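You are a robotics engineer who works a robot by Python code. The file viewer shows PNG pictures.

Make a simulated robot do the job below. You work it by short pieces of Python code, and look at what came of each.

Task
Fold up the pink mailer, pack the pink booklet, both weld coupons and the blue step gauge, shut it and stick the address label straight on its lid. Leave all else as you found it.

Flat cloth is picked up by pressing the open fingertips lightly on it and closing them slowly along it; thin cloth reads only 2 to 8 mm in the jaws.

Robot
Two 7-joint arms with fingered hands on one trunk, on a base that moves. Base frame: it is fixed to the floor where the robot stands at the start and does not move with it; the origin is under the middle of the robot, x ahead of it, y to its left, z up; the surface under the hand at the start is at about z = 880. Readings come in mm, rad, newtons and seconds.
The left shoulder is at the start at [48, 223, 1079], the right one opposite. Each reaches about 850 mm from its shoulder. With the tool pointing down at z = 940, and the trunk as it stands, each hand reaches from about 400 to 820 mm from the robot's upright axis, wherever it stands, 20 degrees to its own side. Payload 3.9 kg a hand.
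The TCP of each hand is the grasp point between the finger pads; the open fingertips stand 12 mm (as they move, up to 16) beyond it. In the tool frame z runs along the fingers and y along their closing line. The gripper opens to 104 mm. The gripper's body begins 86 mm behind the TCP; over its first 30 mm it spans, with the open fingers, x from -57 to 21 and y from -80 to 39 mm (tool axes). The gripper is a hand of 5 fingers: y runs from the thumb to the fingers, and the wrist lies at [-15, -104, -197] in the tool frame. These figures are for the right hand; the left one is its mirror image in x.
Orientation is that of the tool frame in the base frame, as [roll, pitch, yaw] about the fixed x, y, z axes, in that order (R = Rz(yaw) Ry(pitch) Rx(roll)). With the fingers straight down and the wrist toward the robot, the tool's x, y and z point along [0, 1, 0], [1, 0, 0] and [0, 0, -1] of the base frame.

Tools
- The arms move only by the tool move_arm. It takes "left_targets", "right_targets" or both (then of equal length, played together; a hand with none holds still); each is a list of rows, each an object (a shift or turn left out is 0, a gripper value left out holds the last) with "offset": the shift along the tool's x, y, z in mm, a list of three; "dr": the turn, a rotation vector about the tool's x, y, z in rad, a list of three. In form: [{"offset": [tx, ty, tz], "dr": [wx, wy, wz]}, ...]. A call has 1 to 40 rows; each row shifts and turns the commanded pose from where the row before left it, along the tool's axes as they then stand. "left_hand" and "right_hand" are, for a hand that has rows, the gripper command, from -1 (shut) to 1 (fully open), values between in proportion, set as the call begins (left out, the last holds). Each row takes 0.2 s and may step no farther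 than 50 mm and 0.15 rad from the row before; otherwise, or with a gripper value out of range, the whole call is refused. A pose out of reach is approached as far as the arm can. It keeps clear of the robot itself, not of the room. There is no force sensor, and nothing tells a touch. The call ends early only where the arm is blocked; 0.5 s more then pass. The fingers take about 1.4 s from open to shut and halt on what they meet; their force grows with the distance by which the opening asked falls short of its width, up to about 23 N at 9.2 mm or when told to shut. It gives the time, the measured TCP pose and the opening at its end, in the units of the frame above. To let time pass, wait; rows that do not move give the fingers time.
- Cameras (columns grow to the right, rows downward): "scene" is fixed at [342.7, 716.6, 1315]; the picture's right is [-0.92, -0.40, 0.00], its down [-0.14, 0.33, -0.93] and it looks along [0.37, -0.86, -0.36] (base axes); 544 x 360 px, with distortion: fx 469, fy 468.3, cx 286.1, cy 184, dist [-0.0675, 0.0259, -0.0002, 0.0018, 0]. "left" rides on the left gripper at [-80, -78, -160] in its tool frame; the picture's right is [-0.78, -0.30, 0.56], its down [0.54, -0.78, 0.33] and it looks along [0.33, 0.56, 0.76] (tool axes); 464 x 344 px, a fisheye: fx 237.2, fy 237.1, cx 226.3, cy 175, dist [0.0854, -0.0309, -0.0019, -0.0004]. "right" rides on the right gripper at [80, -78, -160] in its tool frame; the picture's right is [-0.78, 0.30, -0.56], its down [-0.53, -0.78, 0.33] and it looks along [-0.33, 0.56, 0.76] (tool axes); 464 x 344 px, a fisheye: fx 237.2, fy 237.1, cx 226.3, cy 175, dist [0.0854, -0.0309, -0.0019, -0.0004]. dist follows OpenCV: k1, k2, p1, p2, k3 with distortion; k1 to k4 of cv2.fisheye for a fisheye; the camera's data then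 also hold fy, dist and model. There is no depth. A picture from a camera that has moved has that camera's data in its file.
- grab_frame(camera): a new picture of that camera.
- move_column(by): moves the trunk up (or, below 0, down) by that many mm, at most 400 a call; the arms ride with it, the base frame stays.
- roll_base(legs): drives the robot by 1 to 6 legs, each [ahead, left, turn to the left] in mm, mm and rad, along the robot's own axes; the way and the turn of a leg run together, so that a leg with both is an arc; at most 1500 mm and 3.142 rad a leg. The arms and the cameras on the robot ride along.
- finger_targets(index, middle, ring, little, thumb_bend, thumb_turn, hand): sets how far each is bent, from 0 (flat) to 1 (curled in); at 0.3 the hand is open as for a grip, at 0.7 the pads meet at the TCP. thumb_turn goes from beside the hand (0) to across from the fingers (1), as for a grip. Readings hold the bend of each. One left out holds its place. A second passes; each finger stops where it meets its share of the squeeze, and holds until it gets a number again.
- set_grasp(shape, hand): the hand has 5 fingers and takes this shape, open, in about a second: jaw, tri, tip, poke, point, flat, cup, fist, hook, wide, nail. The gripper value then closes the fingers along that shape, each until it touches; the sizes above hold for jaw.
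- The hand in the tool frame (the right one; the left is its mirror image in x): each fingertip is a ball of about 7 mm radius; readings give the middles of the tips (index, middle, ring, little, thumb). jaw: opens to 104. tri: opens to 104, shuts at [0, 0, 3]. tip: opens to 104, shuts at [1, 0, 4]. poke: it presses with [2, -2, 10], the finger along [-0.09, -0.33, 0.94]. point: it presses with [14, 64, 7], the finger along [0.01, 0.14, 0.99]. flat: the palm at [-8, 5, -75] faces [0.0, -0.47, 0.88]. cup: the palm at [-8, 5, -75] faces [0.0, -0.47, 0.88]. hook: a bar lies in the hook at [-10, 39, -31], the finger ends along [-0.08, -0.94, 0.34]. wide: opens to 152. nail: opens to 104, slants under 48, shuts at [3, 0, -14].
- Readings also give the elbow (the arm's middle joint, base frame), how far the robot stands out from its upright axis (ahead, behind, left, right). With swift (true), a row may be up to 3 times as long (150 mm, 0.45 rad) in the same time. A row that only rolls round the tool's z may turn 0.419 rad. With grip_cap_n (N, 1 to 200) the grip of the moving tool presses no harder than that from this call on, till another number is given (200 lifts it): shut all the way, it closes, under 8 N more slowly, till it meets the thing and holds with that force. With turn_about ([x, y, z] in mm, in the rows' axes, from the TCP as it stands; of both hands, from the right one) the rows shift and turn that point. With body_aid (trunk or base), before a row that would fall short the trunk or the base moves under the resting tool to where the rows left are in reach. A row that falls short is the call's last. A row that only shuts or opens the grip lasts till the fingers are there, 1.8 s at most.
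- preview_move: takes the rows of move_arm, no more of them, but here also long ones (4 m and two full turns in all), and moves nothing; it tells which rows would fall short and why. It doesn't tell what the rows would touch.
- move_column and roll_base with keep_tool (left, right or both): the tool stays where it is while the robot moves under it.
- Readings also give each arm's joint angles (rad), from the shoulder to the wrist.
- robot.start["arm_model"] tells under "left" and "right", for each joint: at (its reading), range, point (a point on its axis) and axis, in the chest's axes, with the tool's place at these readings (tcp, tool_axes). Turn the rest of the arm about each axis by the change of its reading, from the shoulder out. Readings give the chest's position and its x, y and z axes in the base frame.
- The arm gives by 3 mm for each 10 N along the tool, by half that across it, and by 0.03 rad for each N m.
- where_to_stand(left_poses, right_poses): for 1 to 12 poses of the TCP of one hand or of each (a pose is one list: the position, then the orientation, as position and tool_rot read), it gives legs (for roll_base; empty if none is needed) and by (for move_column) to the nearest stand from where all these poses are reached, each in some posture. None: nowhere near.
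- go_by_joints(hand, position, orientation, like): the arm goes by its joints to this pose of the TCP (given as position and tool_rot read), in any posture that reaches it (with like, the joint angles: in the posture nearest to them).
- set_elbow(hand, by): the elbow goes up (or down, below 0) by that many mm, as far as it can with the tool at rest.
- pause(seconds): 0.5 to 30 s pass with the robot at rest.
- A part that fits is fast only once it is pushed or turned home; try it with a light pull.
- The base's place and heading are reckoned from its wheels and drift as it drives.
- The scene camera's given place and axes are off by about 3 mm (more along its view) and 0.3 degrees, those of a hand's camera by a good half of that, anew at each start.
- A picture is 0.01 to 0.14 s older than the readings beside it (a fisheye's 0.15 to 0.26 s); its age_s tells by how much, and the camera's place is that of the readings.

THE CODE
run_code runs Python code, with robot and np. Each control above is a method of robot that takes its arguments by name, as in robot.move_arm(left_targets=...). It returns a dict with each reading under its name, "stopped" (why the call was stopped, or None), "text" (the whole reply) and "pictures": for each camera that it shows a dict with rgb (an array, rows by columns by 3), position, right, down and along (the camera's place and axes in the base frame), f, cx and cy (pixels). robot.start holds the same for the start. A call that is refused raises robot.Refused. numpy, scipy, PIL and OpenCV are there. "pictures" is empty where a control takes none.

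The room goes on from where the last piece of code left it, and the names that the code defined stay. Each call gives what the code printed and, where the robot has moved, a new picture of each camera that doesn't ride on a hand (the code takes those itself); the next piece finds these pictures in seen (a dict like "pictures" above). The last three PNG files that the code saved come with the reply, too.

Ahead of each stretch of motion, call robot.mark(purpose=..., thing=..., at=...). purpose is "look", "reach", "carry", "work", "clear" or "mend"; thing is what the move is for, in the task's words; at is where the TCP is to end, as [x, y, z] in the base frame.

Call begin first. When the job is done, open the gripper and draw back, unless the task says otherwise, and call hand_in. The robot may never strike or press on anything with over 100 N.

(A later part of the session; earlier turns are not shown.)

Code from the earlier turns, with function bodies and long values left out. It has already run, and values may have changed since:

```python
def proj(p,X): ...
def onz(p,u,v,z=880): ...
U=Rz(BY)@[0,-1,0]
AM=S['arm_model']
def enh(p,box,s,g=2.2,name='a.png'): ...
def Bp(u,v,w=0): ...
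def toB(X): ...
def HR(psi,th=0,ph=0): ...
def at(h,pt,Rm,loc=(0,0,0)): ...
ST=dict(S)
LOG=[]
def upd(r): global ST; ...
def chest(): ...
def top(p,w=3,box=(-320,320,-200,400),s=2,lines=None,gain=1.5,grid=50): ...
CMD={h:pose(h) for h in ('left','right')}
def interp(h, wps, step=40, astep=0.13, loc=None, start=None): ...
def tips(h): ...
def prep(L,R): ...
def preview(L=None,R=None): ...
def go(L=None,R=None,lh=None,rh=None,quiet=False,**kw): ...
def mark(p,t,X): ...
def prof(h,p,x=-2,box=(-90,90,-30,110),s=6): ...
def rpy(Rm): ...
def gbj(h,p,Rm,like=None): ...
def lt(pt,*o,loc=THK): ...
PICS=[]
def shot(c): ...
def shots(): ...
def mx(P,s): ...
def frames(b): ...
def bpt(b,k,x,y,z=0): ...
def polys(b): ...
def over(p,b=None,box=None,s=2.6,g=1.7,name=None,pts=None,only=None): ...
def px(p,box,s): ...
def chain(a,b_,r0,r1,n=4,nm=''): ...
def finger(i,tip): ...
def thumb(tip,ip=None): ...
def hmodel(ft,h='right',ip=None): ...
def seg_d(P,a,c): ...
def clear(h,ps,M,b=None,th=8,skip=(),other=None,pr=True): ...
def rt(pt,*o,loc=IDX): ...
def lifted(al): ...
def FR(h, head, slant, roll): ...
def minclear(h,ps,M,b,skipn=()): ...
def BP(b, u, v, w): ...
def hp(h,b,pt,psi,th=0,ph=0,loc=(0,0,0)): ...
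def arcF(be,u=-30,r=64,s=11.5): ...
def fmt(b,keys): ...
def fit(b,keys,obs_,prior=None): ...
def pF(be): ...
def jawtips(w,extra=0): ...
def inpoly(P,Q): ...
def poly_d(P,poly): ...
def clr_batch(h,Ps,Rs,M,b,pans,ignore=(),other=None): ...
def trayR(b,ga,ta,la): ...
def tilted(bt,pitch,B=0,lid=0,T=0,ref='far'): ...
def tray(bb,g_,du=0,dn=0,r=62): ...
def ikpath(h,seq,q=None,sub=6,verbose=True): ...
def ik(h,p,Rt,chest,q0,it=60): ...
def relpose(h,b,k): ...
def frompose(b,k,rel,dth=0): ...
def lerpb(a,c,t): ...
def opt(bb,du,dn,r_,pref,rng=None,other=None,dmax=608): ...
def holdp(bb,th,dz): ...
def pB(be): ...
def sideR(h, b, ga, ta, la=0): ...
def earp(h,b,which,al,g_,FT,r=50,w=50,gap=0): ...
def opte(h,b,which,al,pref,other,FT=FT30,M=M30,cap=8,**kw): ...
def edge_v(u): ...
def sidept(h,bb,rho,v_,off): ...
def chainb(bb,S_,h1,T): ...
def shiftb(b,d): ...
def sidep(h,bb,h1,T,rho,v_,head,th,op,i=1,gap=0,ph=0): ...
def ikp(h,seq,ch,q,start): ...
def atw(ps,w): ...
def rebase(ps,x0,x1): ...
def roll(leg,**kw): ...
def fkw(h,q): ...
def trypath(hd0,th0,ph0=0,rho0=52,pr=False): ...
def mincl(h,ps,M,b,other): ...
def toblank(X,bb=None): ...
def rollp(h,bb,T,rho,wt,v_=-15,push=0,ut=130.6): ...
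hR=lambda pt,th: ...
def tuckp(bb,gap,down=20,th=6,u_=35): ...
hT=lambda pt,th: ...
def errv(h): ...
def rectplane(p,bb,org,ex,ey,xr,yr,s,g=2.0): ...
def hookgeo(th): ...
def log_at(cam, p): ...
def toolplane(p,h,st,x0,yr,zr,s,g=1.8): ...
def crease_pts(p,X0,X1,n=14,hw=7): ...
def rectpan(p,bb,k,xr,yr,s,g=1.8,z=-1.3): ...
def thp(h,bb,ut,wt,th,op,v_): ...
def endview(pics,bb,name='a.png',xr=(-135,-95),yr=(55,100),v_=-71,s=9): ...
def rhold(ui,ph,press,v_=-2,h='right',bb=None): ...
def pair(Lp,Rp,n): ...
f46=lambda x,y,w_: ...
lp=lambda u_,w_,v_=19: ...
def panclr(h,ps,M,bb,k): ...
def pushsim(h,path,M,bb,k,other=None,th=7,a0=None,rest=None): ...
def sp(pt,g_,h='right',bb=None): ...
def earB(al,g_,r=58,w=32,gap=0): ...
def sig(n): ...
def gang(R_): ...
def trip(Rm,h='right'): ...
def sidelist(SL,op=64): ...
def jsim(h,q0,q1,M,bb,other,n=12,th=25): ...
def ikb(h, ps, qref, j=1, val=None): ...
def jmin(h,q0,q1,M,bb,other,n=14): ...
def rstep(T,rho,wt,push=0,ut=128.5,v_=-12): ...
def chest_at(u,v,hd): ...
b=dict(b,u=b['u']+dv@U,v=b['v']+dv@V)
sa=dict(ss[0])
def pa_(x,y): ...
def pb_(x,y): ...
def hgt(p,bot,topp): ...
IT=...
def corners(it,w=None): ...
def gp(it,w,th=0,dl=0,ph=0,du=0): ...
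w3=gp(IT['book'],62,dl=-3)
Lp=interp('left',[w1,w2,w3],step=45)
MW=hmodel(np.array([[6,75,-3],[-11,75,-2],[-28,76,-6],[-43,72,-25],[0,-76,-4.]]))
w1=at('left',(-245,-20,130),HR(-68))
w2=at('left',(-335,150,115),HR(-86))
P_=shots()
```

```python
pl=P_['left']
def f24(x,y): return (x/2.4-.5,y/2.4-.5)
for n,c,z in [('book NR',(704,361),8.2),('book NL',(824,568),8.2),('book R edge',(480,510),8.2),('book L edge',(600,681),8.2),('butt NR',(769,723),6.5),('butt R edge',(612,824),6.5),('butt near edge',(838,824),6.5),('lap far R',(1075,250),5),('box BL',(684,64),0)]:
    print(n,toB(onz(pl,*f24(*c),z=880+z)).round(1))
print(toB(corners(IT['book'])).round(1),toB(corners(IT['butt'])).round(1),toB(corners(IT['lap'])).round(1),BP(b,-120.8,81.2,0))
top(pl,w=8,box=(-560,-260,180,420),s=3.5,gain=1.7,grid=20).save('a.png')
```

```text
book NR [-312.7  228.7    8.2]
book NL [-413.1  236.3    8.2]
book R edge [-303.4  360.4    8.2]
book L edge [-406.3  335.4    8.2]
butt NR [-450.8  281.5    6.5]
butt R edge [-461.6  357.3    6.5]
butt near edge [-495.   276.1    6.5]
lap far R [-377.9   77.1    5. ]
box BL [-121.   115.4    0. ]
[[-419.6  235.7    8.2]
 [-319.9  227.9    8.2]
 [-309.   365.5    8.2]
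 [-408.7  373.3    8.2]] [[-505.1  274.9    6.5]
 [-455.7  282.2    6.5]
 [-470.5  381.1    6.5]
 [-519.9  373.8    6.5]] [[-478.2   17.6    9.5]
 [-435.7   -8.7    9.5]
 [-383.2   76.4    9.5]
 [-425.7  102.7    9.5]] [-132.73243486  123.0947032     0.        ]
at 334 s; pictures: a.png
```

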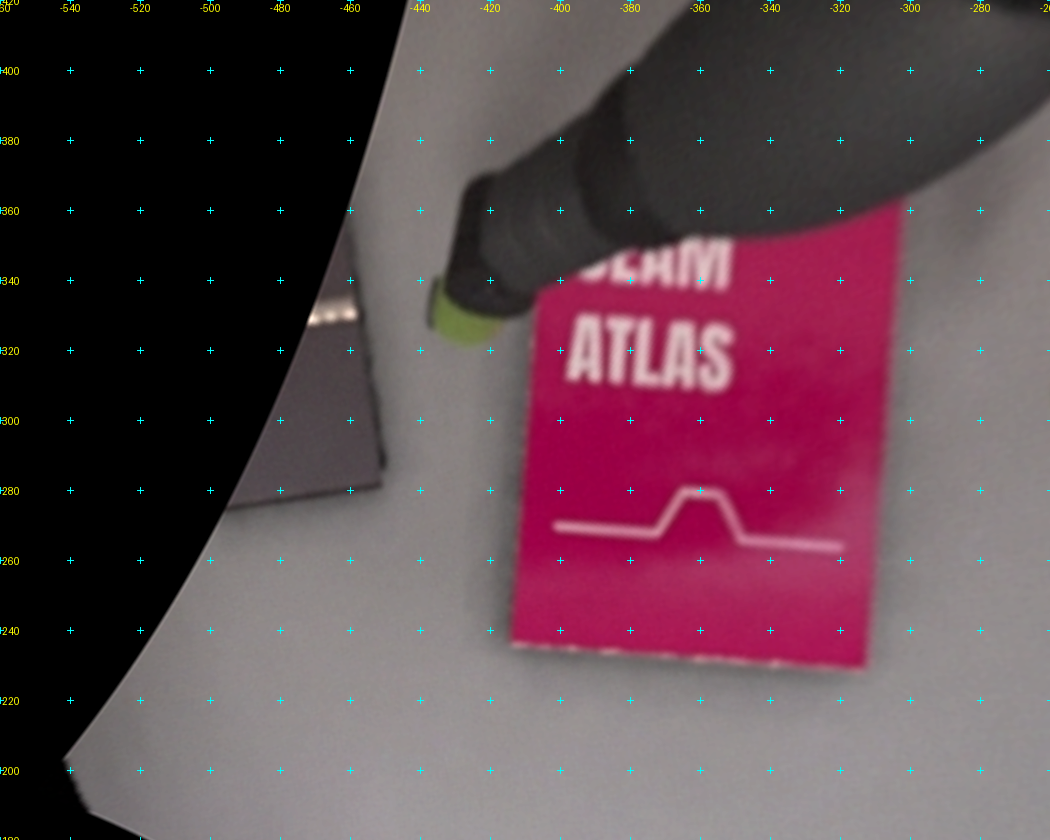

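```python
for k in IT: IT[k]['c']=(IT[k]['c'][0]+6,IT[k]['c'][1]+0.3)
IT['book']['a']=-4.1
g=gp(IT['book'],10.5,th=1,dl=-4,du=0.5)
r=go(interp('left',[atw(g,24),(*g,7)],step=20))
print(tips('left').round(1))
r=go([g],lh=84/76-1)
print(ST['left_width'],tips('left').round(1))
pl=shot('left'); over(pl,None,s=2.4,name='a.png',pts=corners(IT['book']))
```

```text
left tcp [-359.3  296.3   12.1] err [-1.2 -0.6  1.6] rot err 0.007 w 117.6 q [ 1.44  1.23 -1.14  1.04  1.98 -1.37 -1.1 ] elb [-612.   53.  177.]
[[-294.8  285.1   13.8]
 [-293.   302.7   13. ]
 [-292.1  318.4   16.8]
 [-293.8  334.2   35.7]
 [-426.2  301.3   12.9]]
left tcp [-356.7  295.9   13.1] err [ 1.4 -0.9  2.6] rot err 0.004 w 85.3 q [ 1.44  1.24 -1.14  1.05  1.99 -1.36 -1.09] elb [-614.   55.  178.]
85.3 [[-308.4  286.3   10.8]
 [-307.3  303.5   10.3]
 [-305.2  319.5   13.7]
 [-304.5  335.    30.4]
 [-404.9  299.5    9.4]]
at 337 s; pictures: scene, a.png
```

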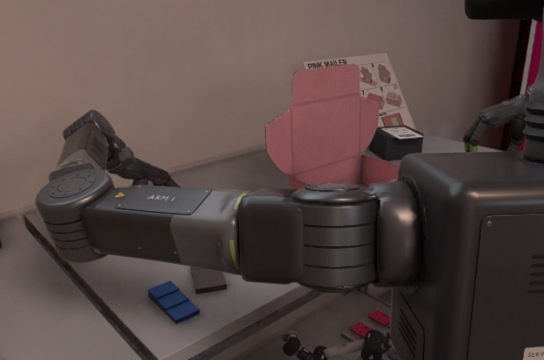

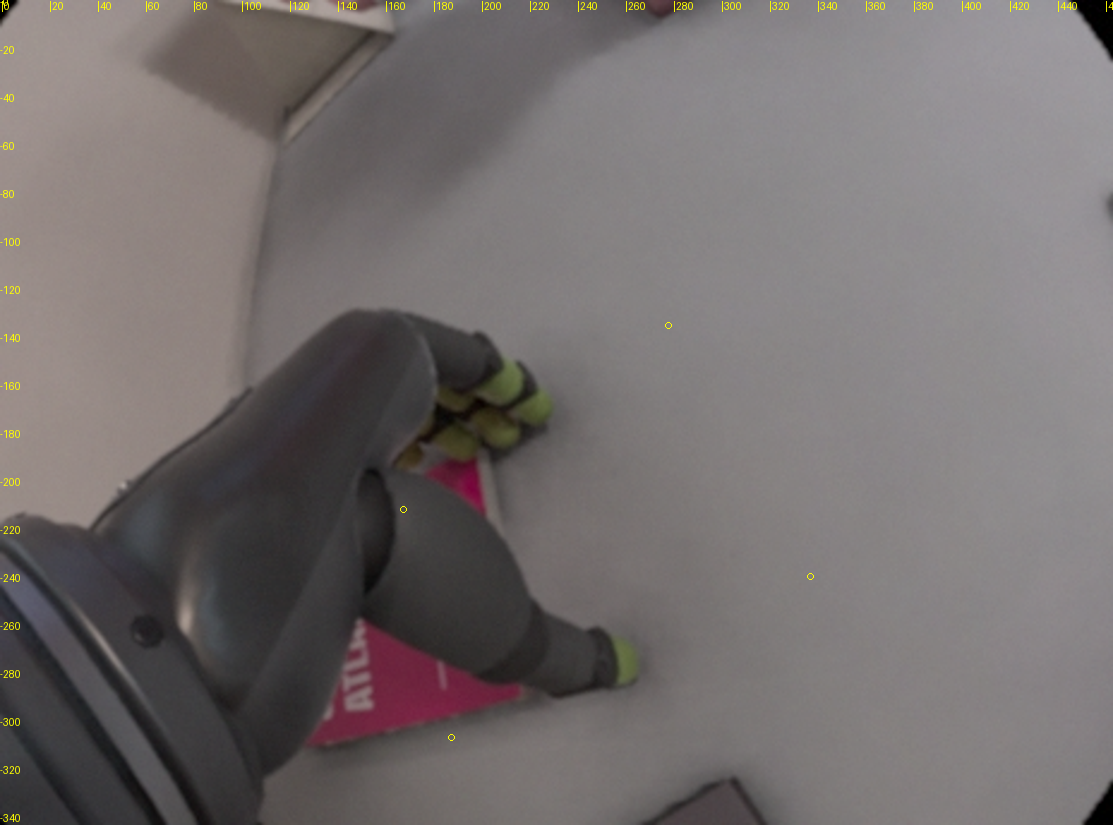

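```python
pl=shot('left'); ps_=shot('scene')
top(pl,w=8,box=(-520,-220,240,500),s=3.5,gain=2.0,grid=20).save('a.png')
enh(pl,(110,110,330,335),5,g=2.4,name='b.png')
enh(ps_,(60,120,220,250),7,g=2.2,name='c.png')
print(ST['left_fingertips'],ST['left_bend'])
for i in LOG[-8:]: print(i['time_s'],i['left_width'],toB(i['left_position']).round(1))
```

```text
[[-6.3, 48.8, 3.3], [11.0, 48.7, 3.8], [27.1, 49.8, 0.4], [42.6, 49.7, -16.3], [0.2, -48.4, 2.7]] [0.38, 0.38, 0.37, 0.38, 0.37, 0.98]
333.5 117.6 [-364.1  297.9   61.1]
333.5 117.6 [-364.1  297.9   61.1]
333.5 117.6 [-364.1  297.9   61.1]
335.2 117.6 [-359.3  296.3   12.1]
336.6 85.3 [-356.7  295.9   13.1]
336.6 85.3 [-356.7  295.9   13.1]
336.6 85.3 [-356.7  295.9   13.1]
336.6 85.3 [-356.7  295.9   13.1]
at 337 s; pictures: a.png, b.png, c.png
```

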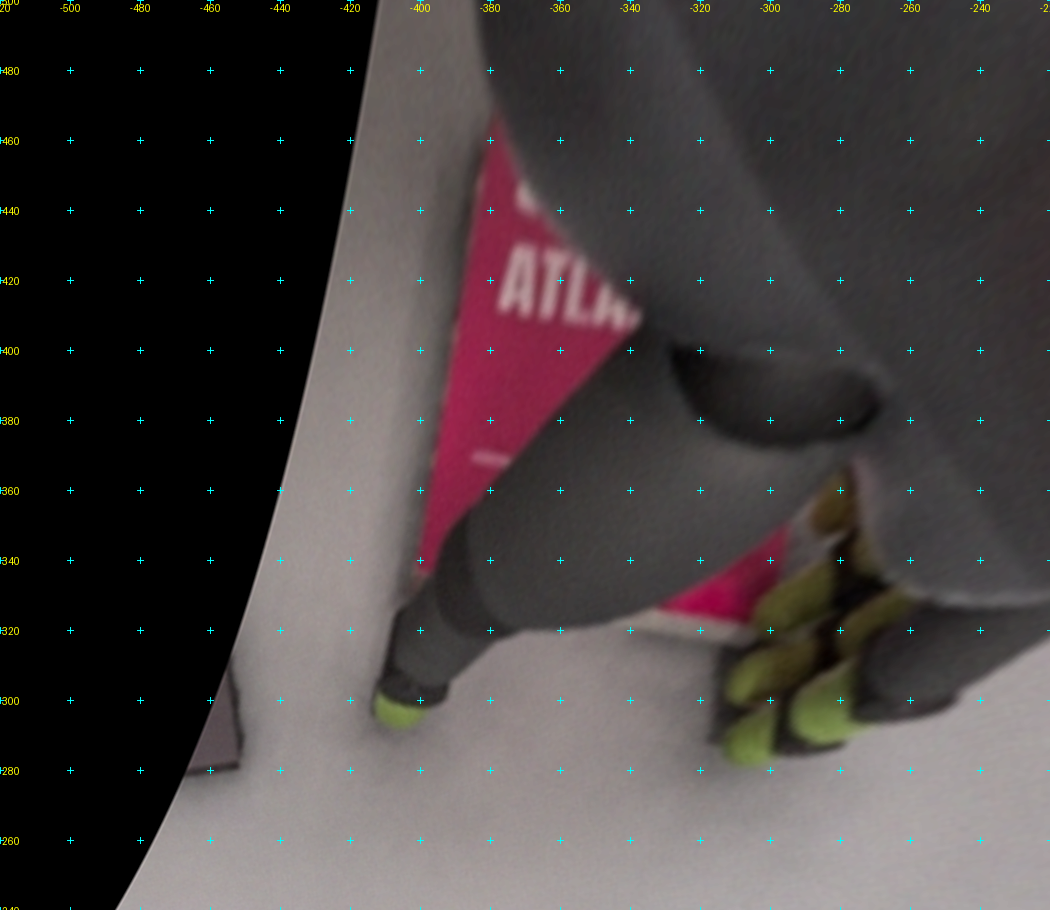

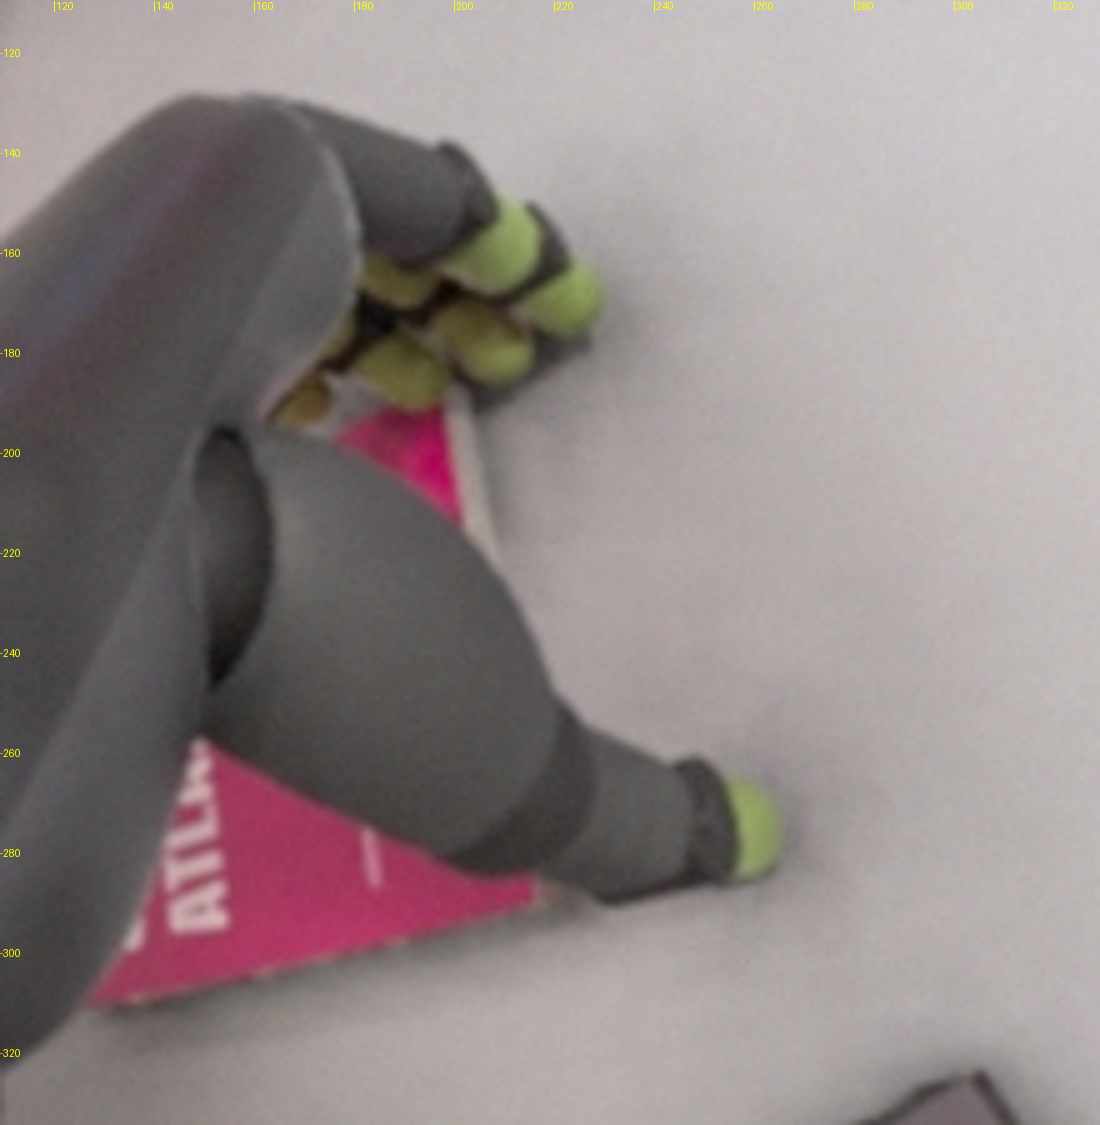

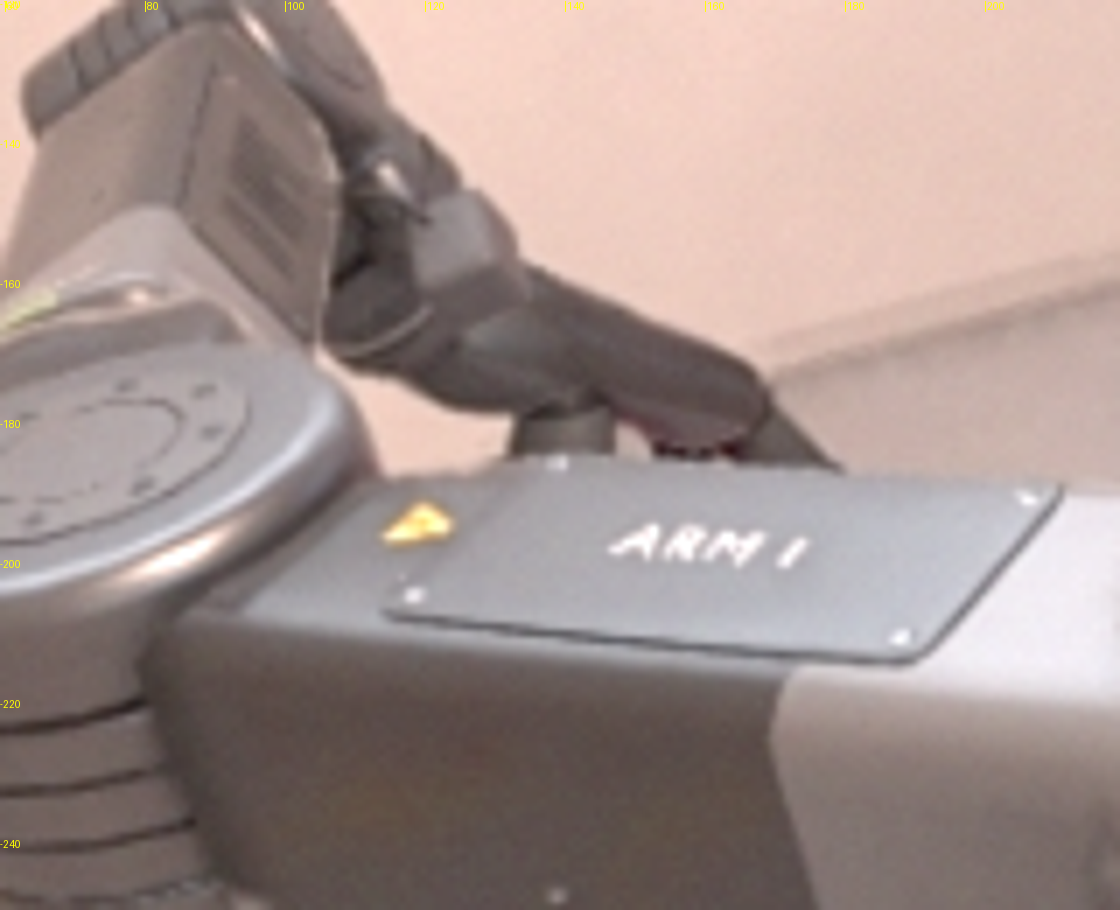

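```python
for n,c in [('NL',(216.5,290)),('L edge far',(127,310)),('near edge',(202,213)),('near edge2',(198,191)),('R edge',(176,197))]:
    print(n,toB(onz(pl,*c,z=888.2)).round(1))
IT['book'].update(c=(-340.7,395),a=-9)
print(toB(corners(IT['book'])).round(1))
g=gp(IT['book'],10,th=1,dl=-2)
preview(interp('left',[atw(CMD['left'],32),atw(g,32),g]))
r=robot.where_to_stand(left_poses=[[float(t) for t in ps[0]]+rpy(ps[1]) for ps in (g,atw(g,40))]); print(r['text'][:300])
print([ (i['time_s'],i['chest position'],i['chest axes'][2]) for i in LOG[::40]])
print(toB(chest()[0]+chest()[1]@np.array(AM['left']['point'][1])))
# wall line
for c in [(291,250),(305,120),(315,700)]: print('wall',toB(onz(PICS[-5] if False else P_['left'],*f24(*c),z=880)).round())
```

```text
NL [-401.   337.5    8.2]
L edge far [-378.6  466.2    8.2]
near edge [-331.   325.7    8.2]
near edge2 [-307.2  321.8    8.2]
R edge [-294.8  350.1    8.2]
[[-400.9  334.7    8.2]
 [-302.1  319.     8.2]
 [-280.5  455.3    8.2]
 [-379.3  471.     8.2]]
5 rows: left hand would fall short: row 3, 4 (row 3: the arm is stretched; short by 4.0 mm and 0.0 rad; no clear posture reaches the last pose from here; it does with the base 71.0 mm ahead and 71.0 to the left; it does with the tool turned by [-0.227, -0.471, 0.017] rad about the base axes; with body_aid the robot looks for a place from which the rows are in reach)
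left fingertips at the last pose, as now bent (base frame): [[1022.0, -86.0, 889.0], [1037.0, -94.0, 889.0], [1051.0, -102.0, 893.0], [1066.0, -108.0, 909.0], [1071.0, 0.0, 888.0]]
legs: [[-75.0, 225.0, 0.0], [0.0, 0.0, -0.524]]
by: 0.0
[(2.1, [83.3, -100.8, 1083.3], [0.1262, -0.0407, 0.9912]), (30.2, [85.1, -99.7, 1083.1], [0.1276, -0.04, 0.991]), (67.3, [128.8, -111.3, 1082.3], [0.1285, -0.0387, 0.991]), (92.1, [124.8, -112.0, 1084.9], [0.1234, -0.037, 0.9917]), (128.9, [61.6, -91.5, 1085.6], [0.122, -0.0376, 0.9918]), (162.0, [62.0, -91.0, 1084.3], [0.1255, -0.0383, 0.9914]), (197.8, [60.4, -92.4, 1086.2], [0.1221, -0.0391, 0.9918]), (243.8, [58.6, -93.8, 1086.3], [0.1198, -0.0386, 0.992]), (291.9, [61.0, -92.3, 1089.8], [0.1167, -0.0375, 0.9925]), (329.8, [266.2, 220.4, 1090.0], [0.0559, -0.1112, 0.9922])]
[-490.93265791 -247.03555972  201.32499   ]
wall [120. 491.   0.]
wall [441. 446.   0.]
wall [-339.  534.    0.]
at 337 s; pictures: scene
```

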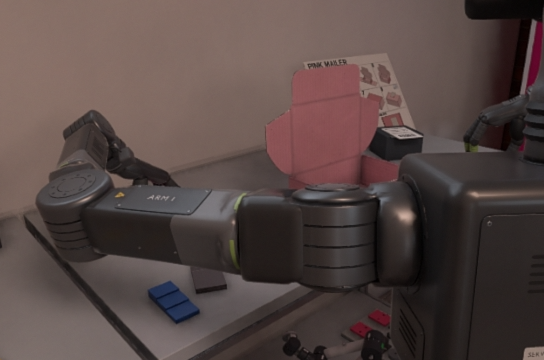

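```python
IT['book'].update(c=(-340.3,396.5),a=-9.6)
print(toB(corners(IT['book'])).round(1))
g=gp(IT['book'],9.5,th=1,dl=-45,du=0.5,ph=0)
mark('mend','pink booklet: grasp it again',g[0])
p1=(CMD['left'][0]+[0,0,4]+3*U,CMD['left'][1])
Lp=[p1,p1]+interp('left',[atw(g,14.5)],step=16,start=p1)
preview(Lp+[atw(g,7)])
r=go(Lp,lh=120/76-1)
print(ST['left_width'],tips('left').round(1))
pl=shot('left'); top(pl,w=8.2,box=(-480,-220,260,500),s=4,gain=2.0,grid=20,lines=None).save('a.png'); over(pl,None,box=(110,110,330,335),s=5,g=2.4,name='b.png',pts=corners(IT['book']))
```

```text
[[-401.1  336.8    8.2]
 [-302.5  320.1    8.2]
 [-279.5  456.2    8.2]
 [-378.1  472.9    8.2]]
7 rows: every row is in reach
left fingertips at the last pose, as now bent (base frame): [[984.0, -68.0, 886.0], [999.0, -75.0, 886.0], [1013.0, -83.0, 890.0], [1027.0, -90.0, 906.0], [1034.0, 18.0, 885.0]]
left tcp [-347.8  350.1   16.3] err [-0.5 -2.   1.8] rot err 0.003 w 120.3 q [ 1.67  0.86 -1.23  0.27  1.92 -1.61 -1.51] elb [-491.   82.  200.]
120.3 [[-283.5  332.8   19.4]
 [-280.7  349.5   18.7]
 [-276.   366.5   21.1]
 [-276.1  381.5   42.6]
 [-414.1  361.    17.9]]
at 339 s; pictures: scene, a.png, b.png
```

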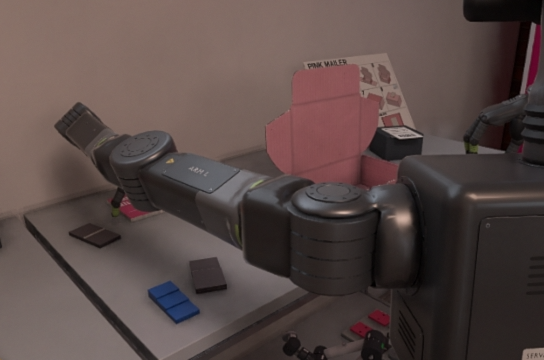

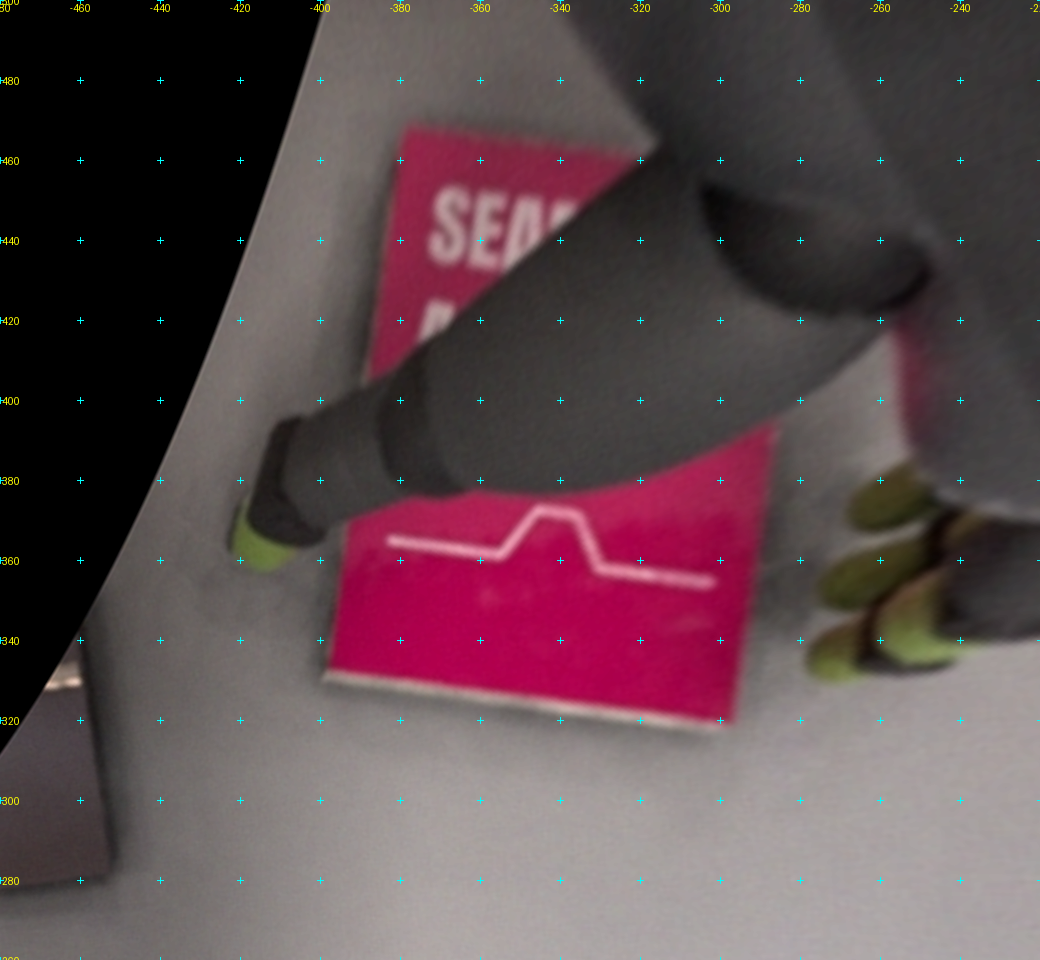

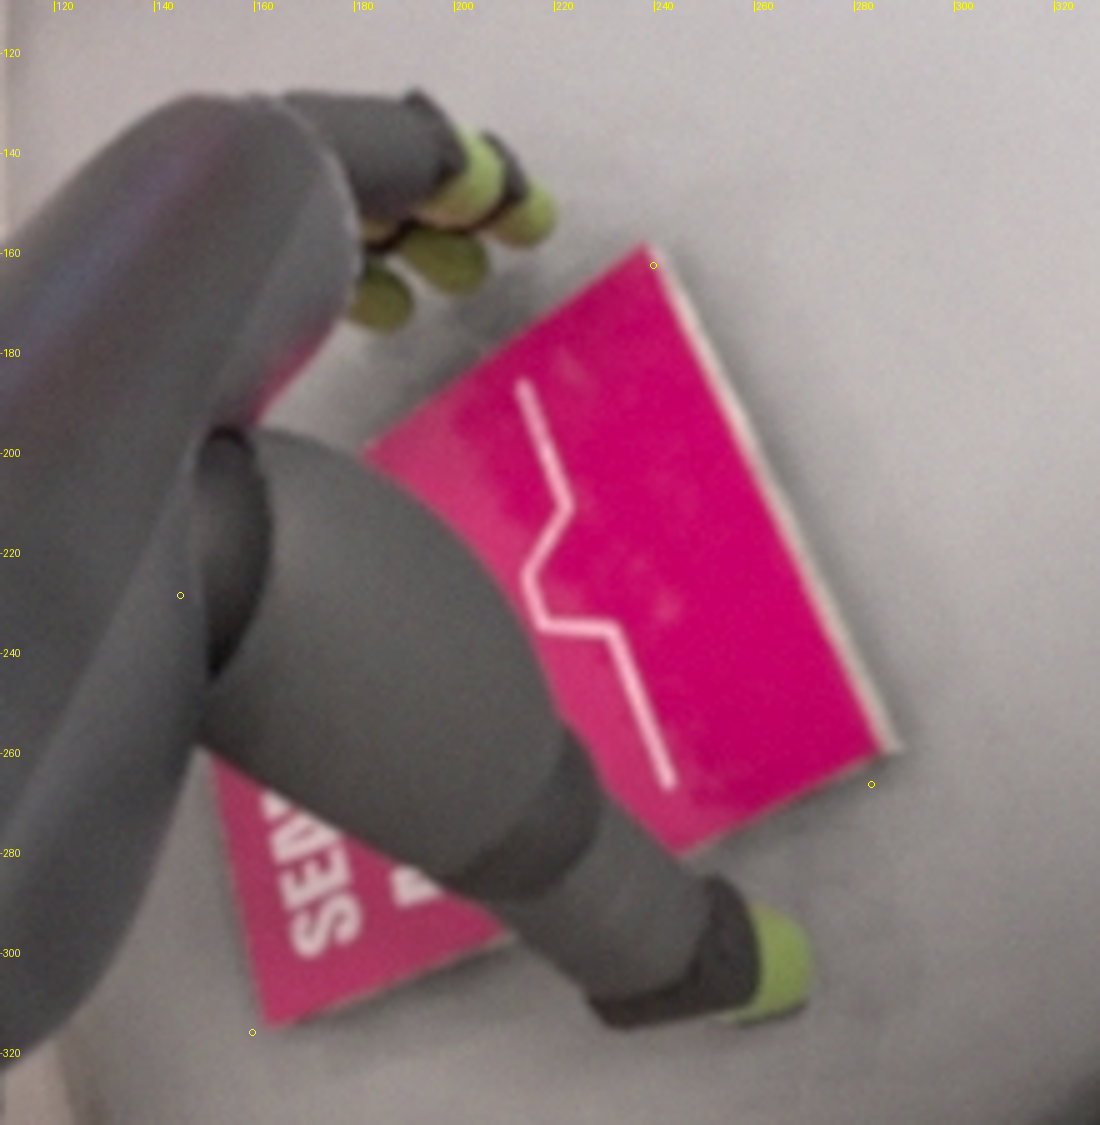

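```python
IT['book'].update(c=(-339.4,392.8),a=-7.8)
g=gp(IT['book'],9.5,th=1,dl=-43,du=0.6)
r=go([atw(g,12),atw(g,10)],lh=110/76-1); print(ST['left_width'],tips('left').round(1))
r=go([atw(g,8)]); print(ST['left_width'],tips('left').round(1))
pl=shot('left'); over(pl,None,box=(110,110,330,335),s=5,g=2.4,name='b.png',pts=corners(IT['book']))
```

```text
left tcp [-345.7  349.4   10.8] err [-1.1 -0.7  0.8] rot err 0.002 w 112.2 q [ 1.62  0.93 -1.21  0.42  1.93 -1.55 -1.42] elb [-513.   81.  191.]
112.2 [[-284.4  335.6   10.7]
 [-281.7  351.6   10.4]
 [-280.3  368.9   12. ]
 [-280.6  383.5   32.5]
 [-407.6  357.6    9.6]]
left tcp [-344.9  348.2   10. ] err [-0.3 -1.9  2. ] rot err 0.002 w 110.8 q [ 1.62  0.92 -1.21  0.41  1.93 -1.55 -1.43] elb [-511.   79.  188.]
110.8 [[-283.6  334.4    9.9]
 [-280.9  350.4    9.6]
 [-279.5  367.7   11.2]
 [-279.8  382.2   31.7]
 [-407.6  356.5    8.7]]
at 340 s; pictures: scene, b.png
```

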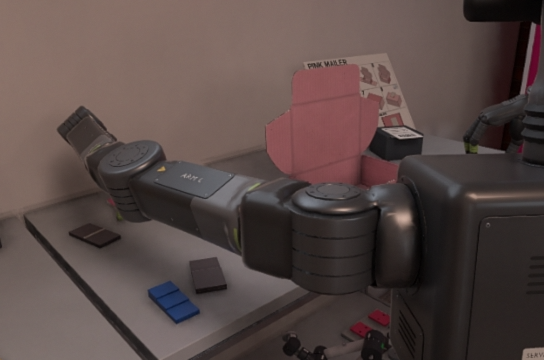

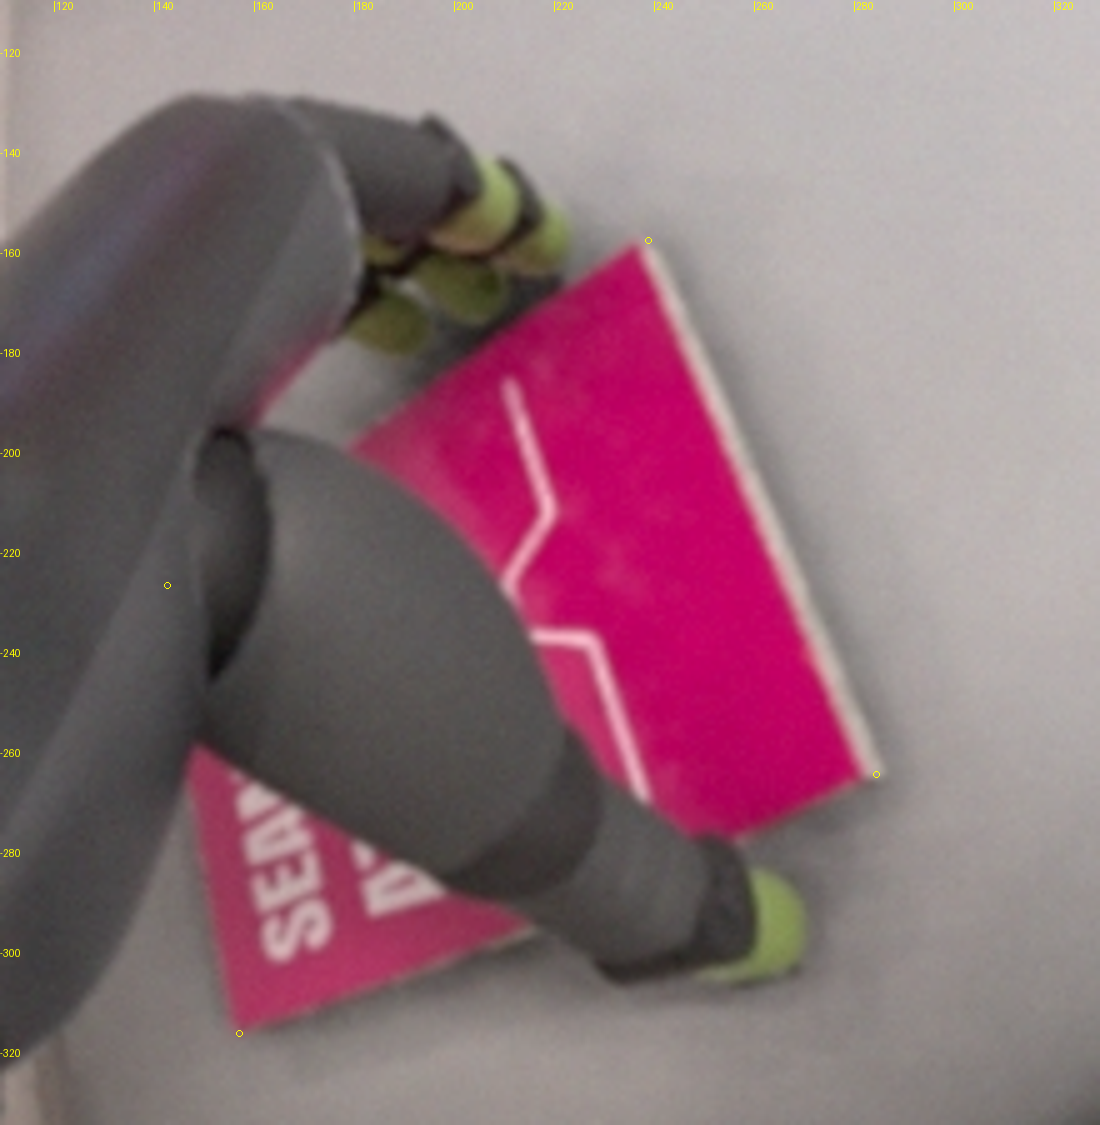

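```python
g=gp(IT['book'],9.5,th=0.2,dl=-43,du=0.3)
r=go([g],lh=92/76-1,grip_cap_n=6); print(ST['left_width'],tips('left').round(1),ST['left_bend'])
pl=shot('left'); over(pl,None,box=(110,110,330,335),s=5,g=2.4,name='b.png',pts=corners(IT['book']))
```

```text
left tcp [-344.9  347.5   11.7] err [ 0.  -2.6  2.2] rot err 0.004 w 101.9 q [ 1.63  0.93 -1.21  0.43  1.92 -1.55 -1.41] elb [-512.   78.  190.]
101.9 [[-289.5  333.7    8.8]
 [-288.3  351.     7.5]
 [-284.5  366.9   12.1]
 [-284.4  382.    29.7]
 [-403.6  356.    10.2]] [0.32, 0.32, 0.32, 0.34, 0.34, 0.97]
at 341 s; pictures: scene, b.png
```

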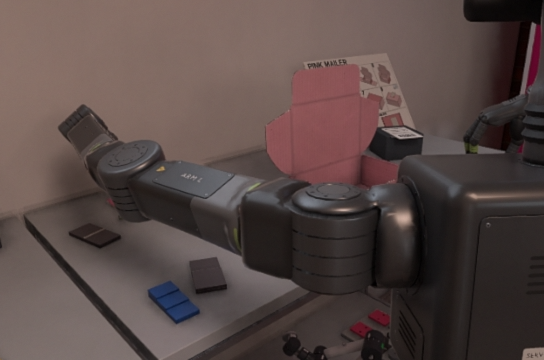

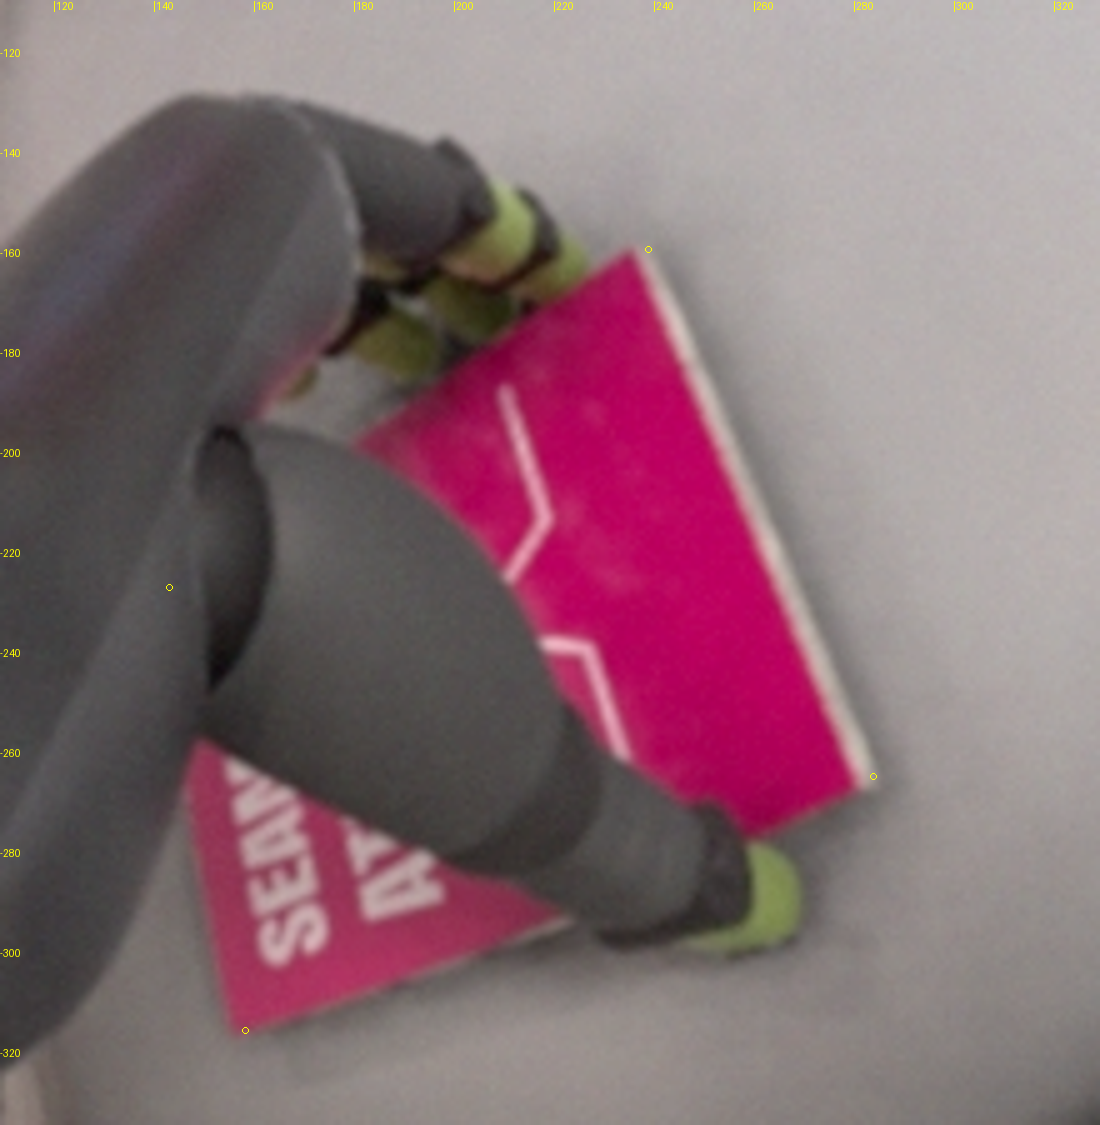

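```python
mark('carry','pink booklet',hp('left',b,(-36,-38,14),-90)[0])
g1=gp(IT['book'],12,th=0.2,dl=-55,du=0.3); g2=gp(IT['book'],22,th=0.2,dl=-80,du=0.3); g3=gp(IT['book'],36,th=0.2,dl=-105,du=0.3)
r=go([g,atw(g,10.5),g1,g2,g3],grip_cap_n=10,lh=90/76-1); print(ST['left_width'],tips('left').round(1),ST['left_bend'])
pl=shot('left'); over(pl,None,box=(110,110,330,335),s=5,g=2.4,name='b.png'); ps_=shot('scene'); enh(ps_,(60,120,220,250),7,g=2.2,name='c.png')
```

```text
left tcp [-351.3  287.4   38.4] err [ 2.  -1.4  2.4] rot err 0.004 w 89.0 q [ 1.53  1.22 -1.16  1.06  1.97 -1.44 -1.09] elb [-608.   58.  188.]
89.0 [[-300.5  274.2   34.8]
 [-298.6  291.5   35.6]
 [-296.5  306.9   38.8]
 [-297.1  322.6   53.7]
 [-403.3  294.1   35.2]] [0.36, 0.36, 0.36, 0.39, 0.36, 0.98]
at 342 s; pictures: scene, b.png, c.png
```

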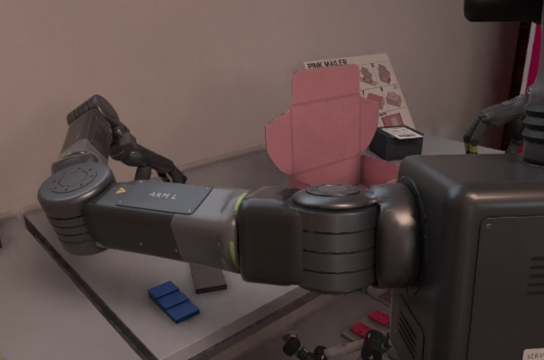

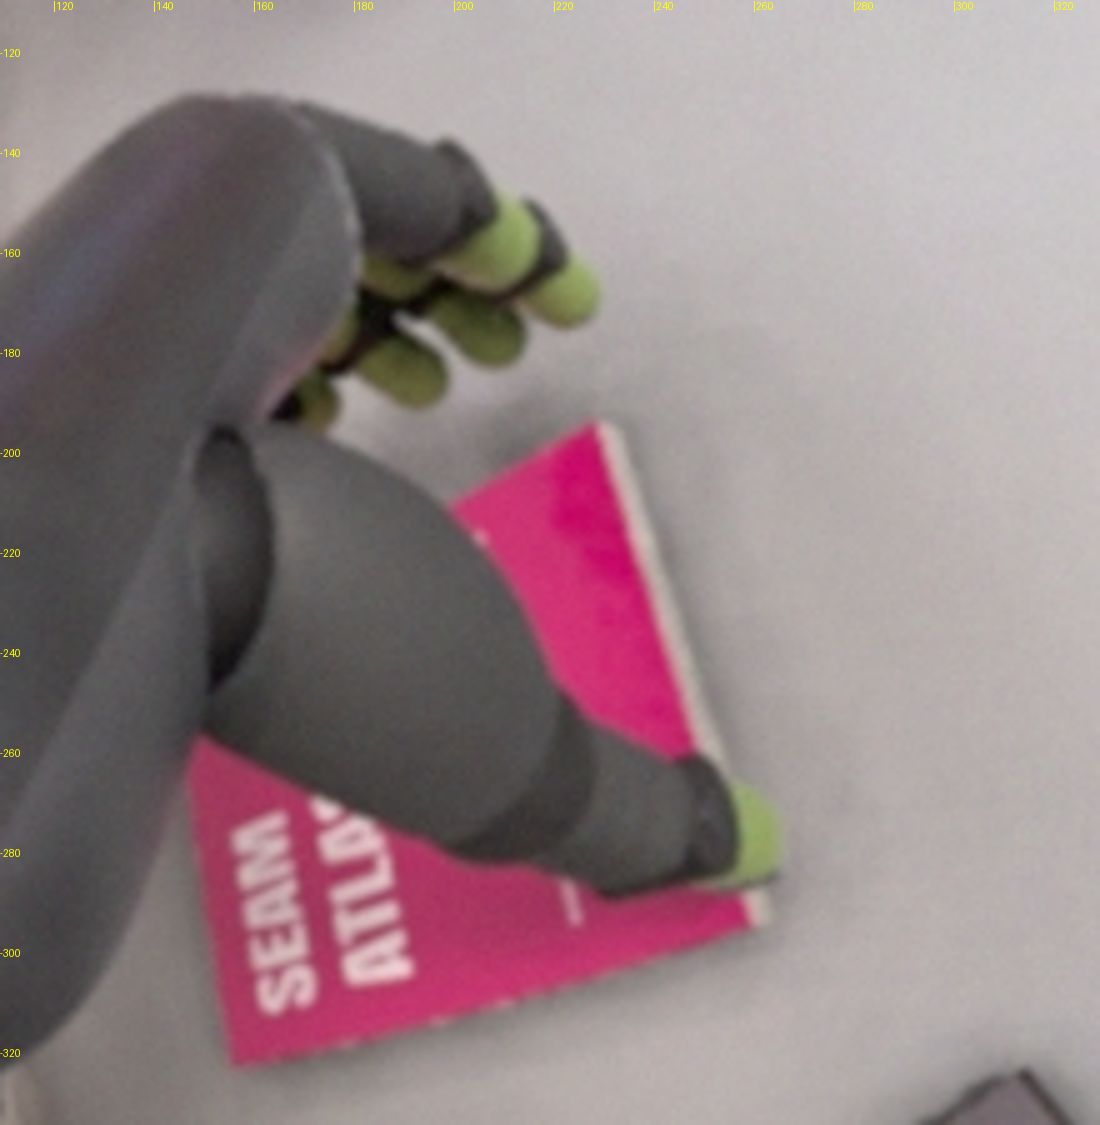

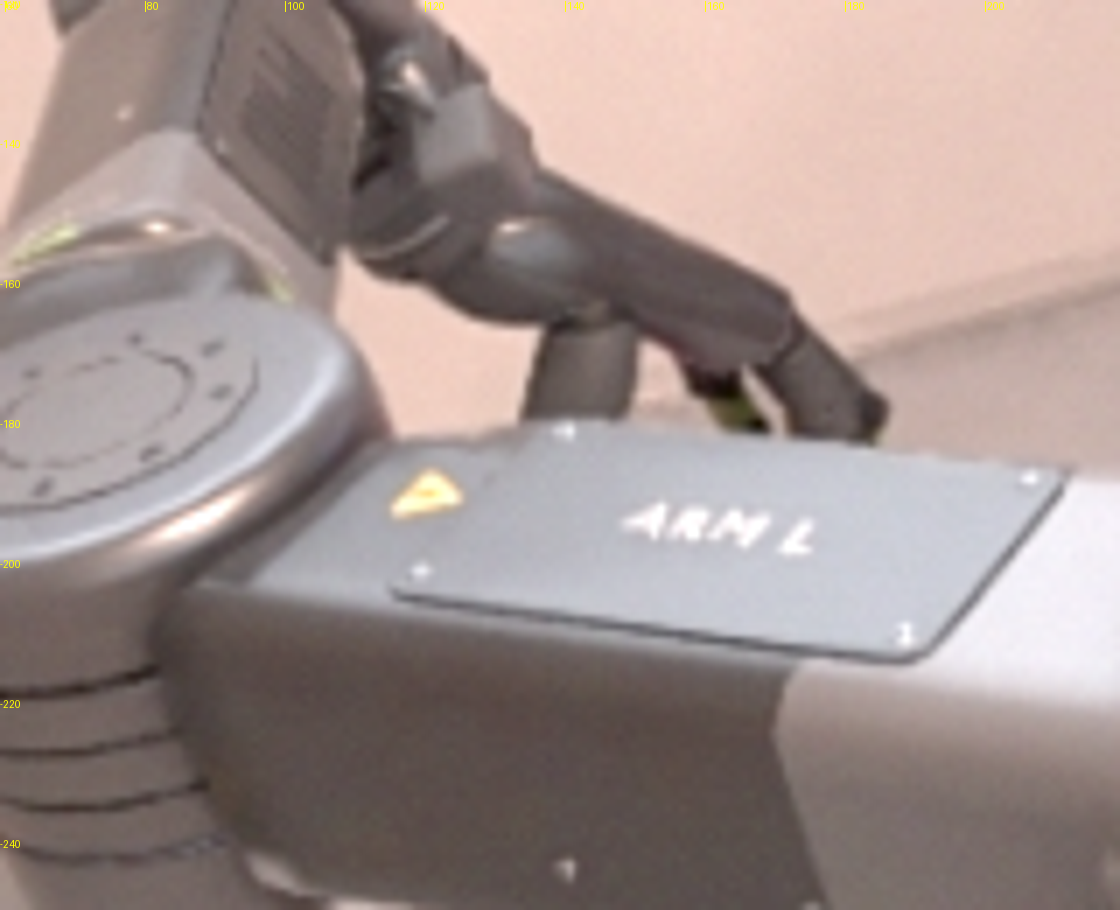

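```python
cand=[(i,p['name']) for i,p in enumerate(PICS)][-60:]
print(cand)
pl_now=pl
top(pl,w=8.2,box=(-480,-220,240,480),s=4,gain=2.0,grid=20).save('c.png')
# find the pictures taken with the left hand open in view of the right camera
idx=[i for i,p in enumerate(PICS) if p['name']=='right'][-2]
pr=PICS[idx]; plx=PICS[idx-1]; print(plx['name'])
enh(pr,(100,0,260,110),7,g=2.4,name='a.png'); enh(plx,(150,130,290,320),6,g=2.6,name='b.png')
```

```text
[(179, 'left'), (180, 'right'), (181, 'scene'), (182, 'left'), (183, 'right'), (184, 'scene'), (185, 'left'), (186, 'right'), (187, 'scene'), (188, 'left'), (189, 'right'), (190, 'scene'), (191, 'left'), (192, 'right'), (193, 'scene'), (194, 'left'), (195, 'right'), (196, 'scene'), (197, 'left'), (198, 'right'), (199, 'scene'), (200, 'left'), (201, 'right'), (202, 'scene'), (203, 'left'), (204, 'right'), (205, 'scene'), (206, 'left'), (207, 'right'), (208, 'scene'), (209, 'left'), (210, 'right'), (211, 'left'), (212, 'scene'), (213, 'left'), (214, 'right'), (215, 'scene'), (216, 'left'), (217, 'right'), (218, 'scene'), (219, 'left'), (220, 'right'), (221, 'scene'), (222, 'left'), (223, 'right'), (224, 'scene'), (225, 'scene'), (226, 'scene'), (227, 'scene'), (228, 'scene'), (229, 'left'), (230, 'right'), (231, 'left'), (232, 'left'), (233, 'scene'), (234, 'left'), (235, 'left'), (236, 'left'), (237, 'left'), (238, 'scene')]
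left
at 342 s; pictures: c.png, a.png, b.png
```

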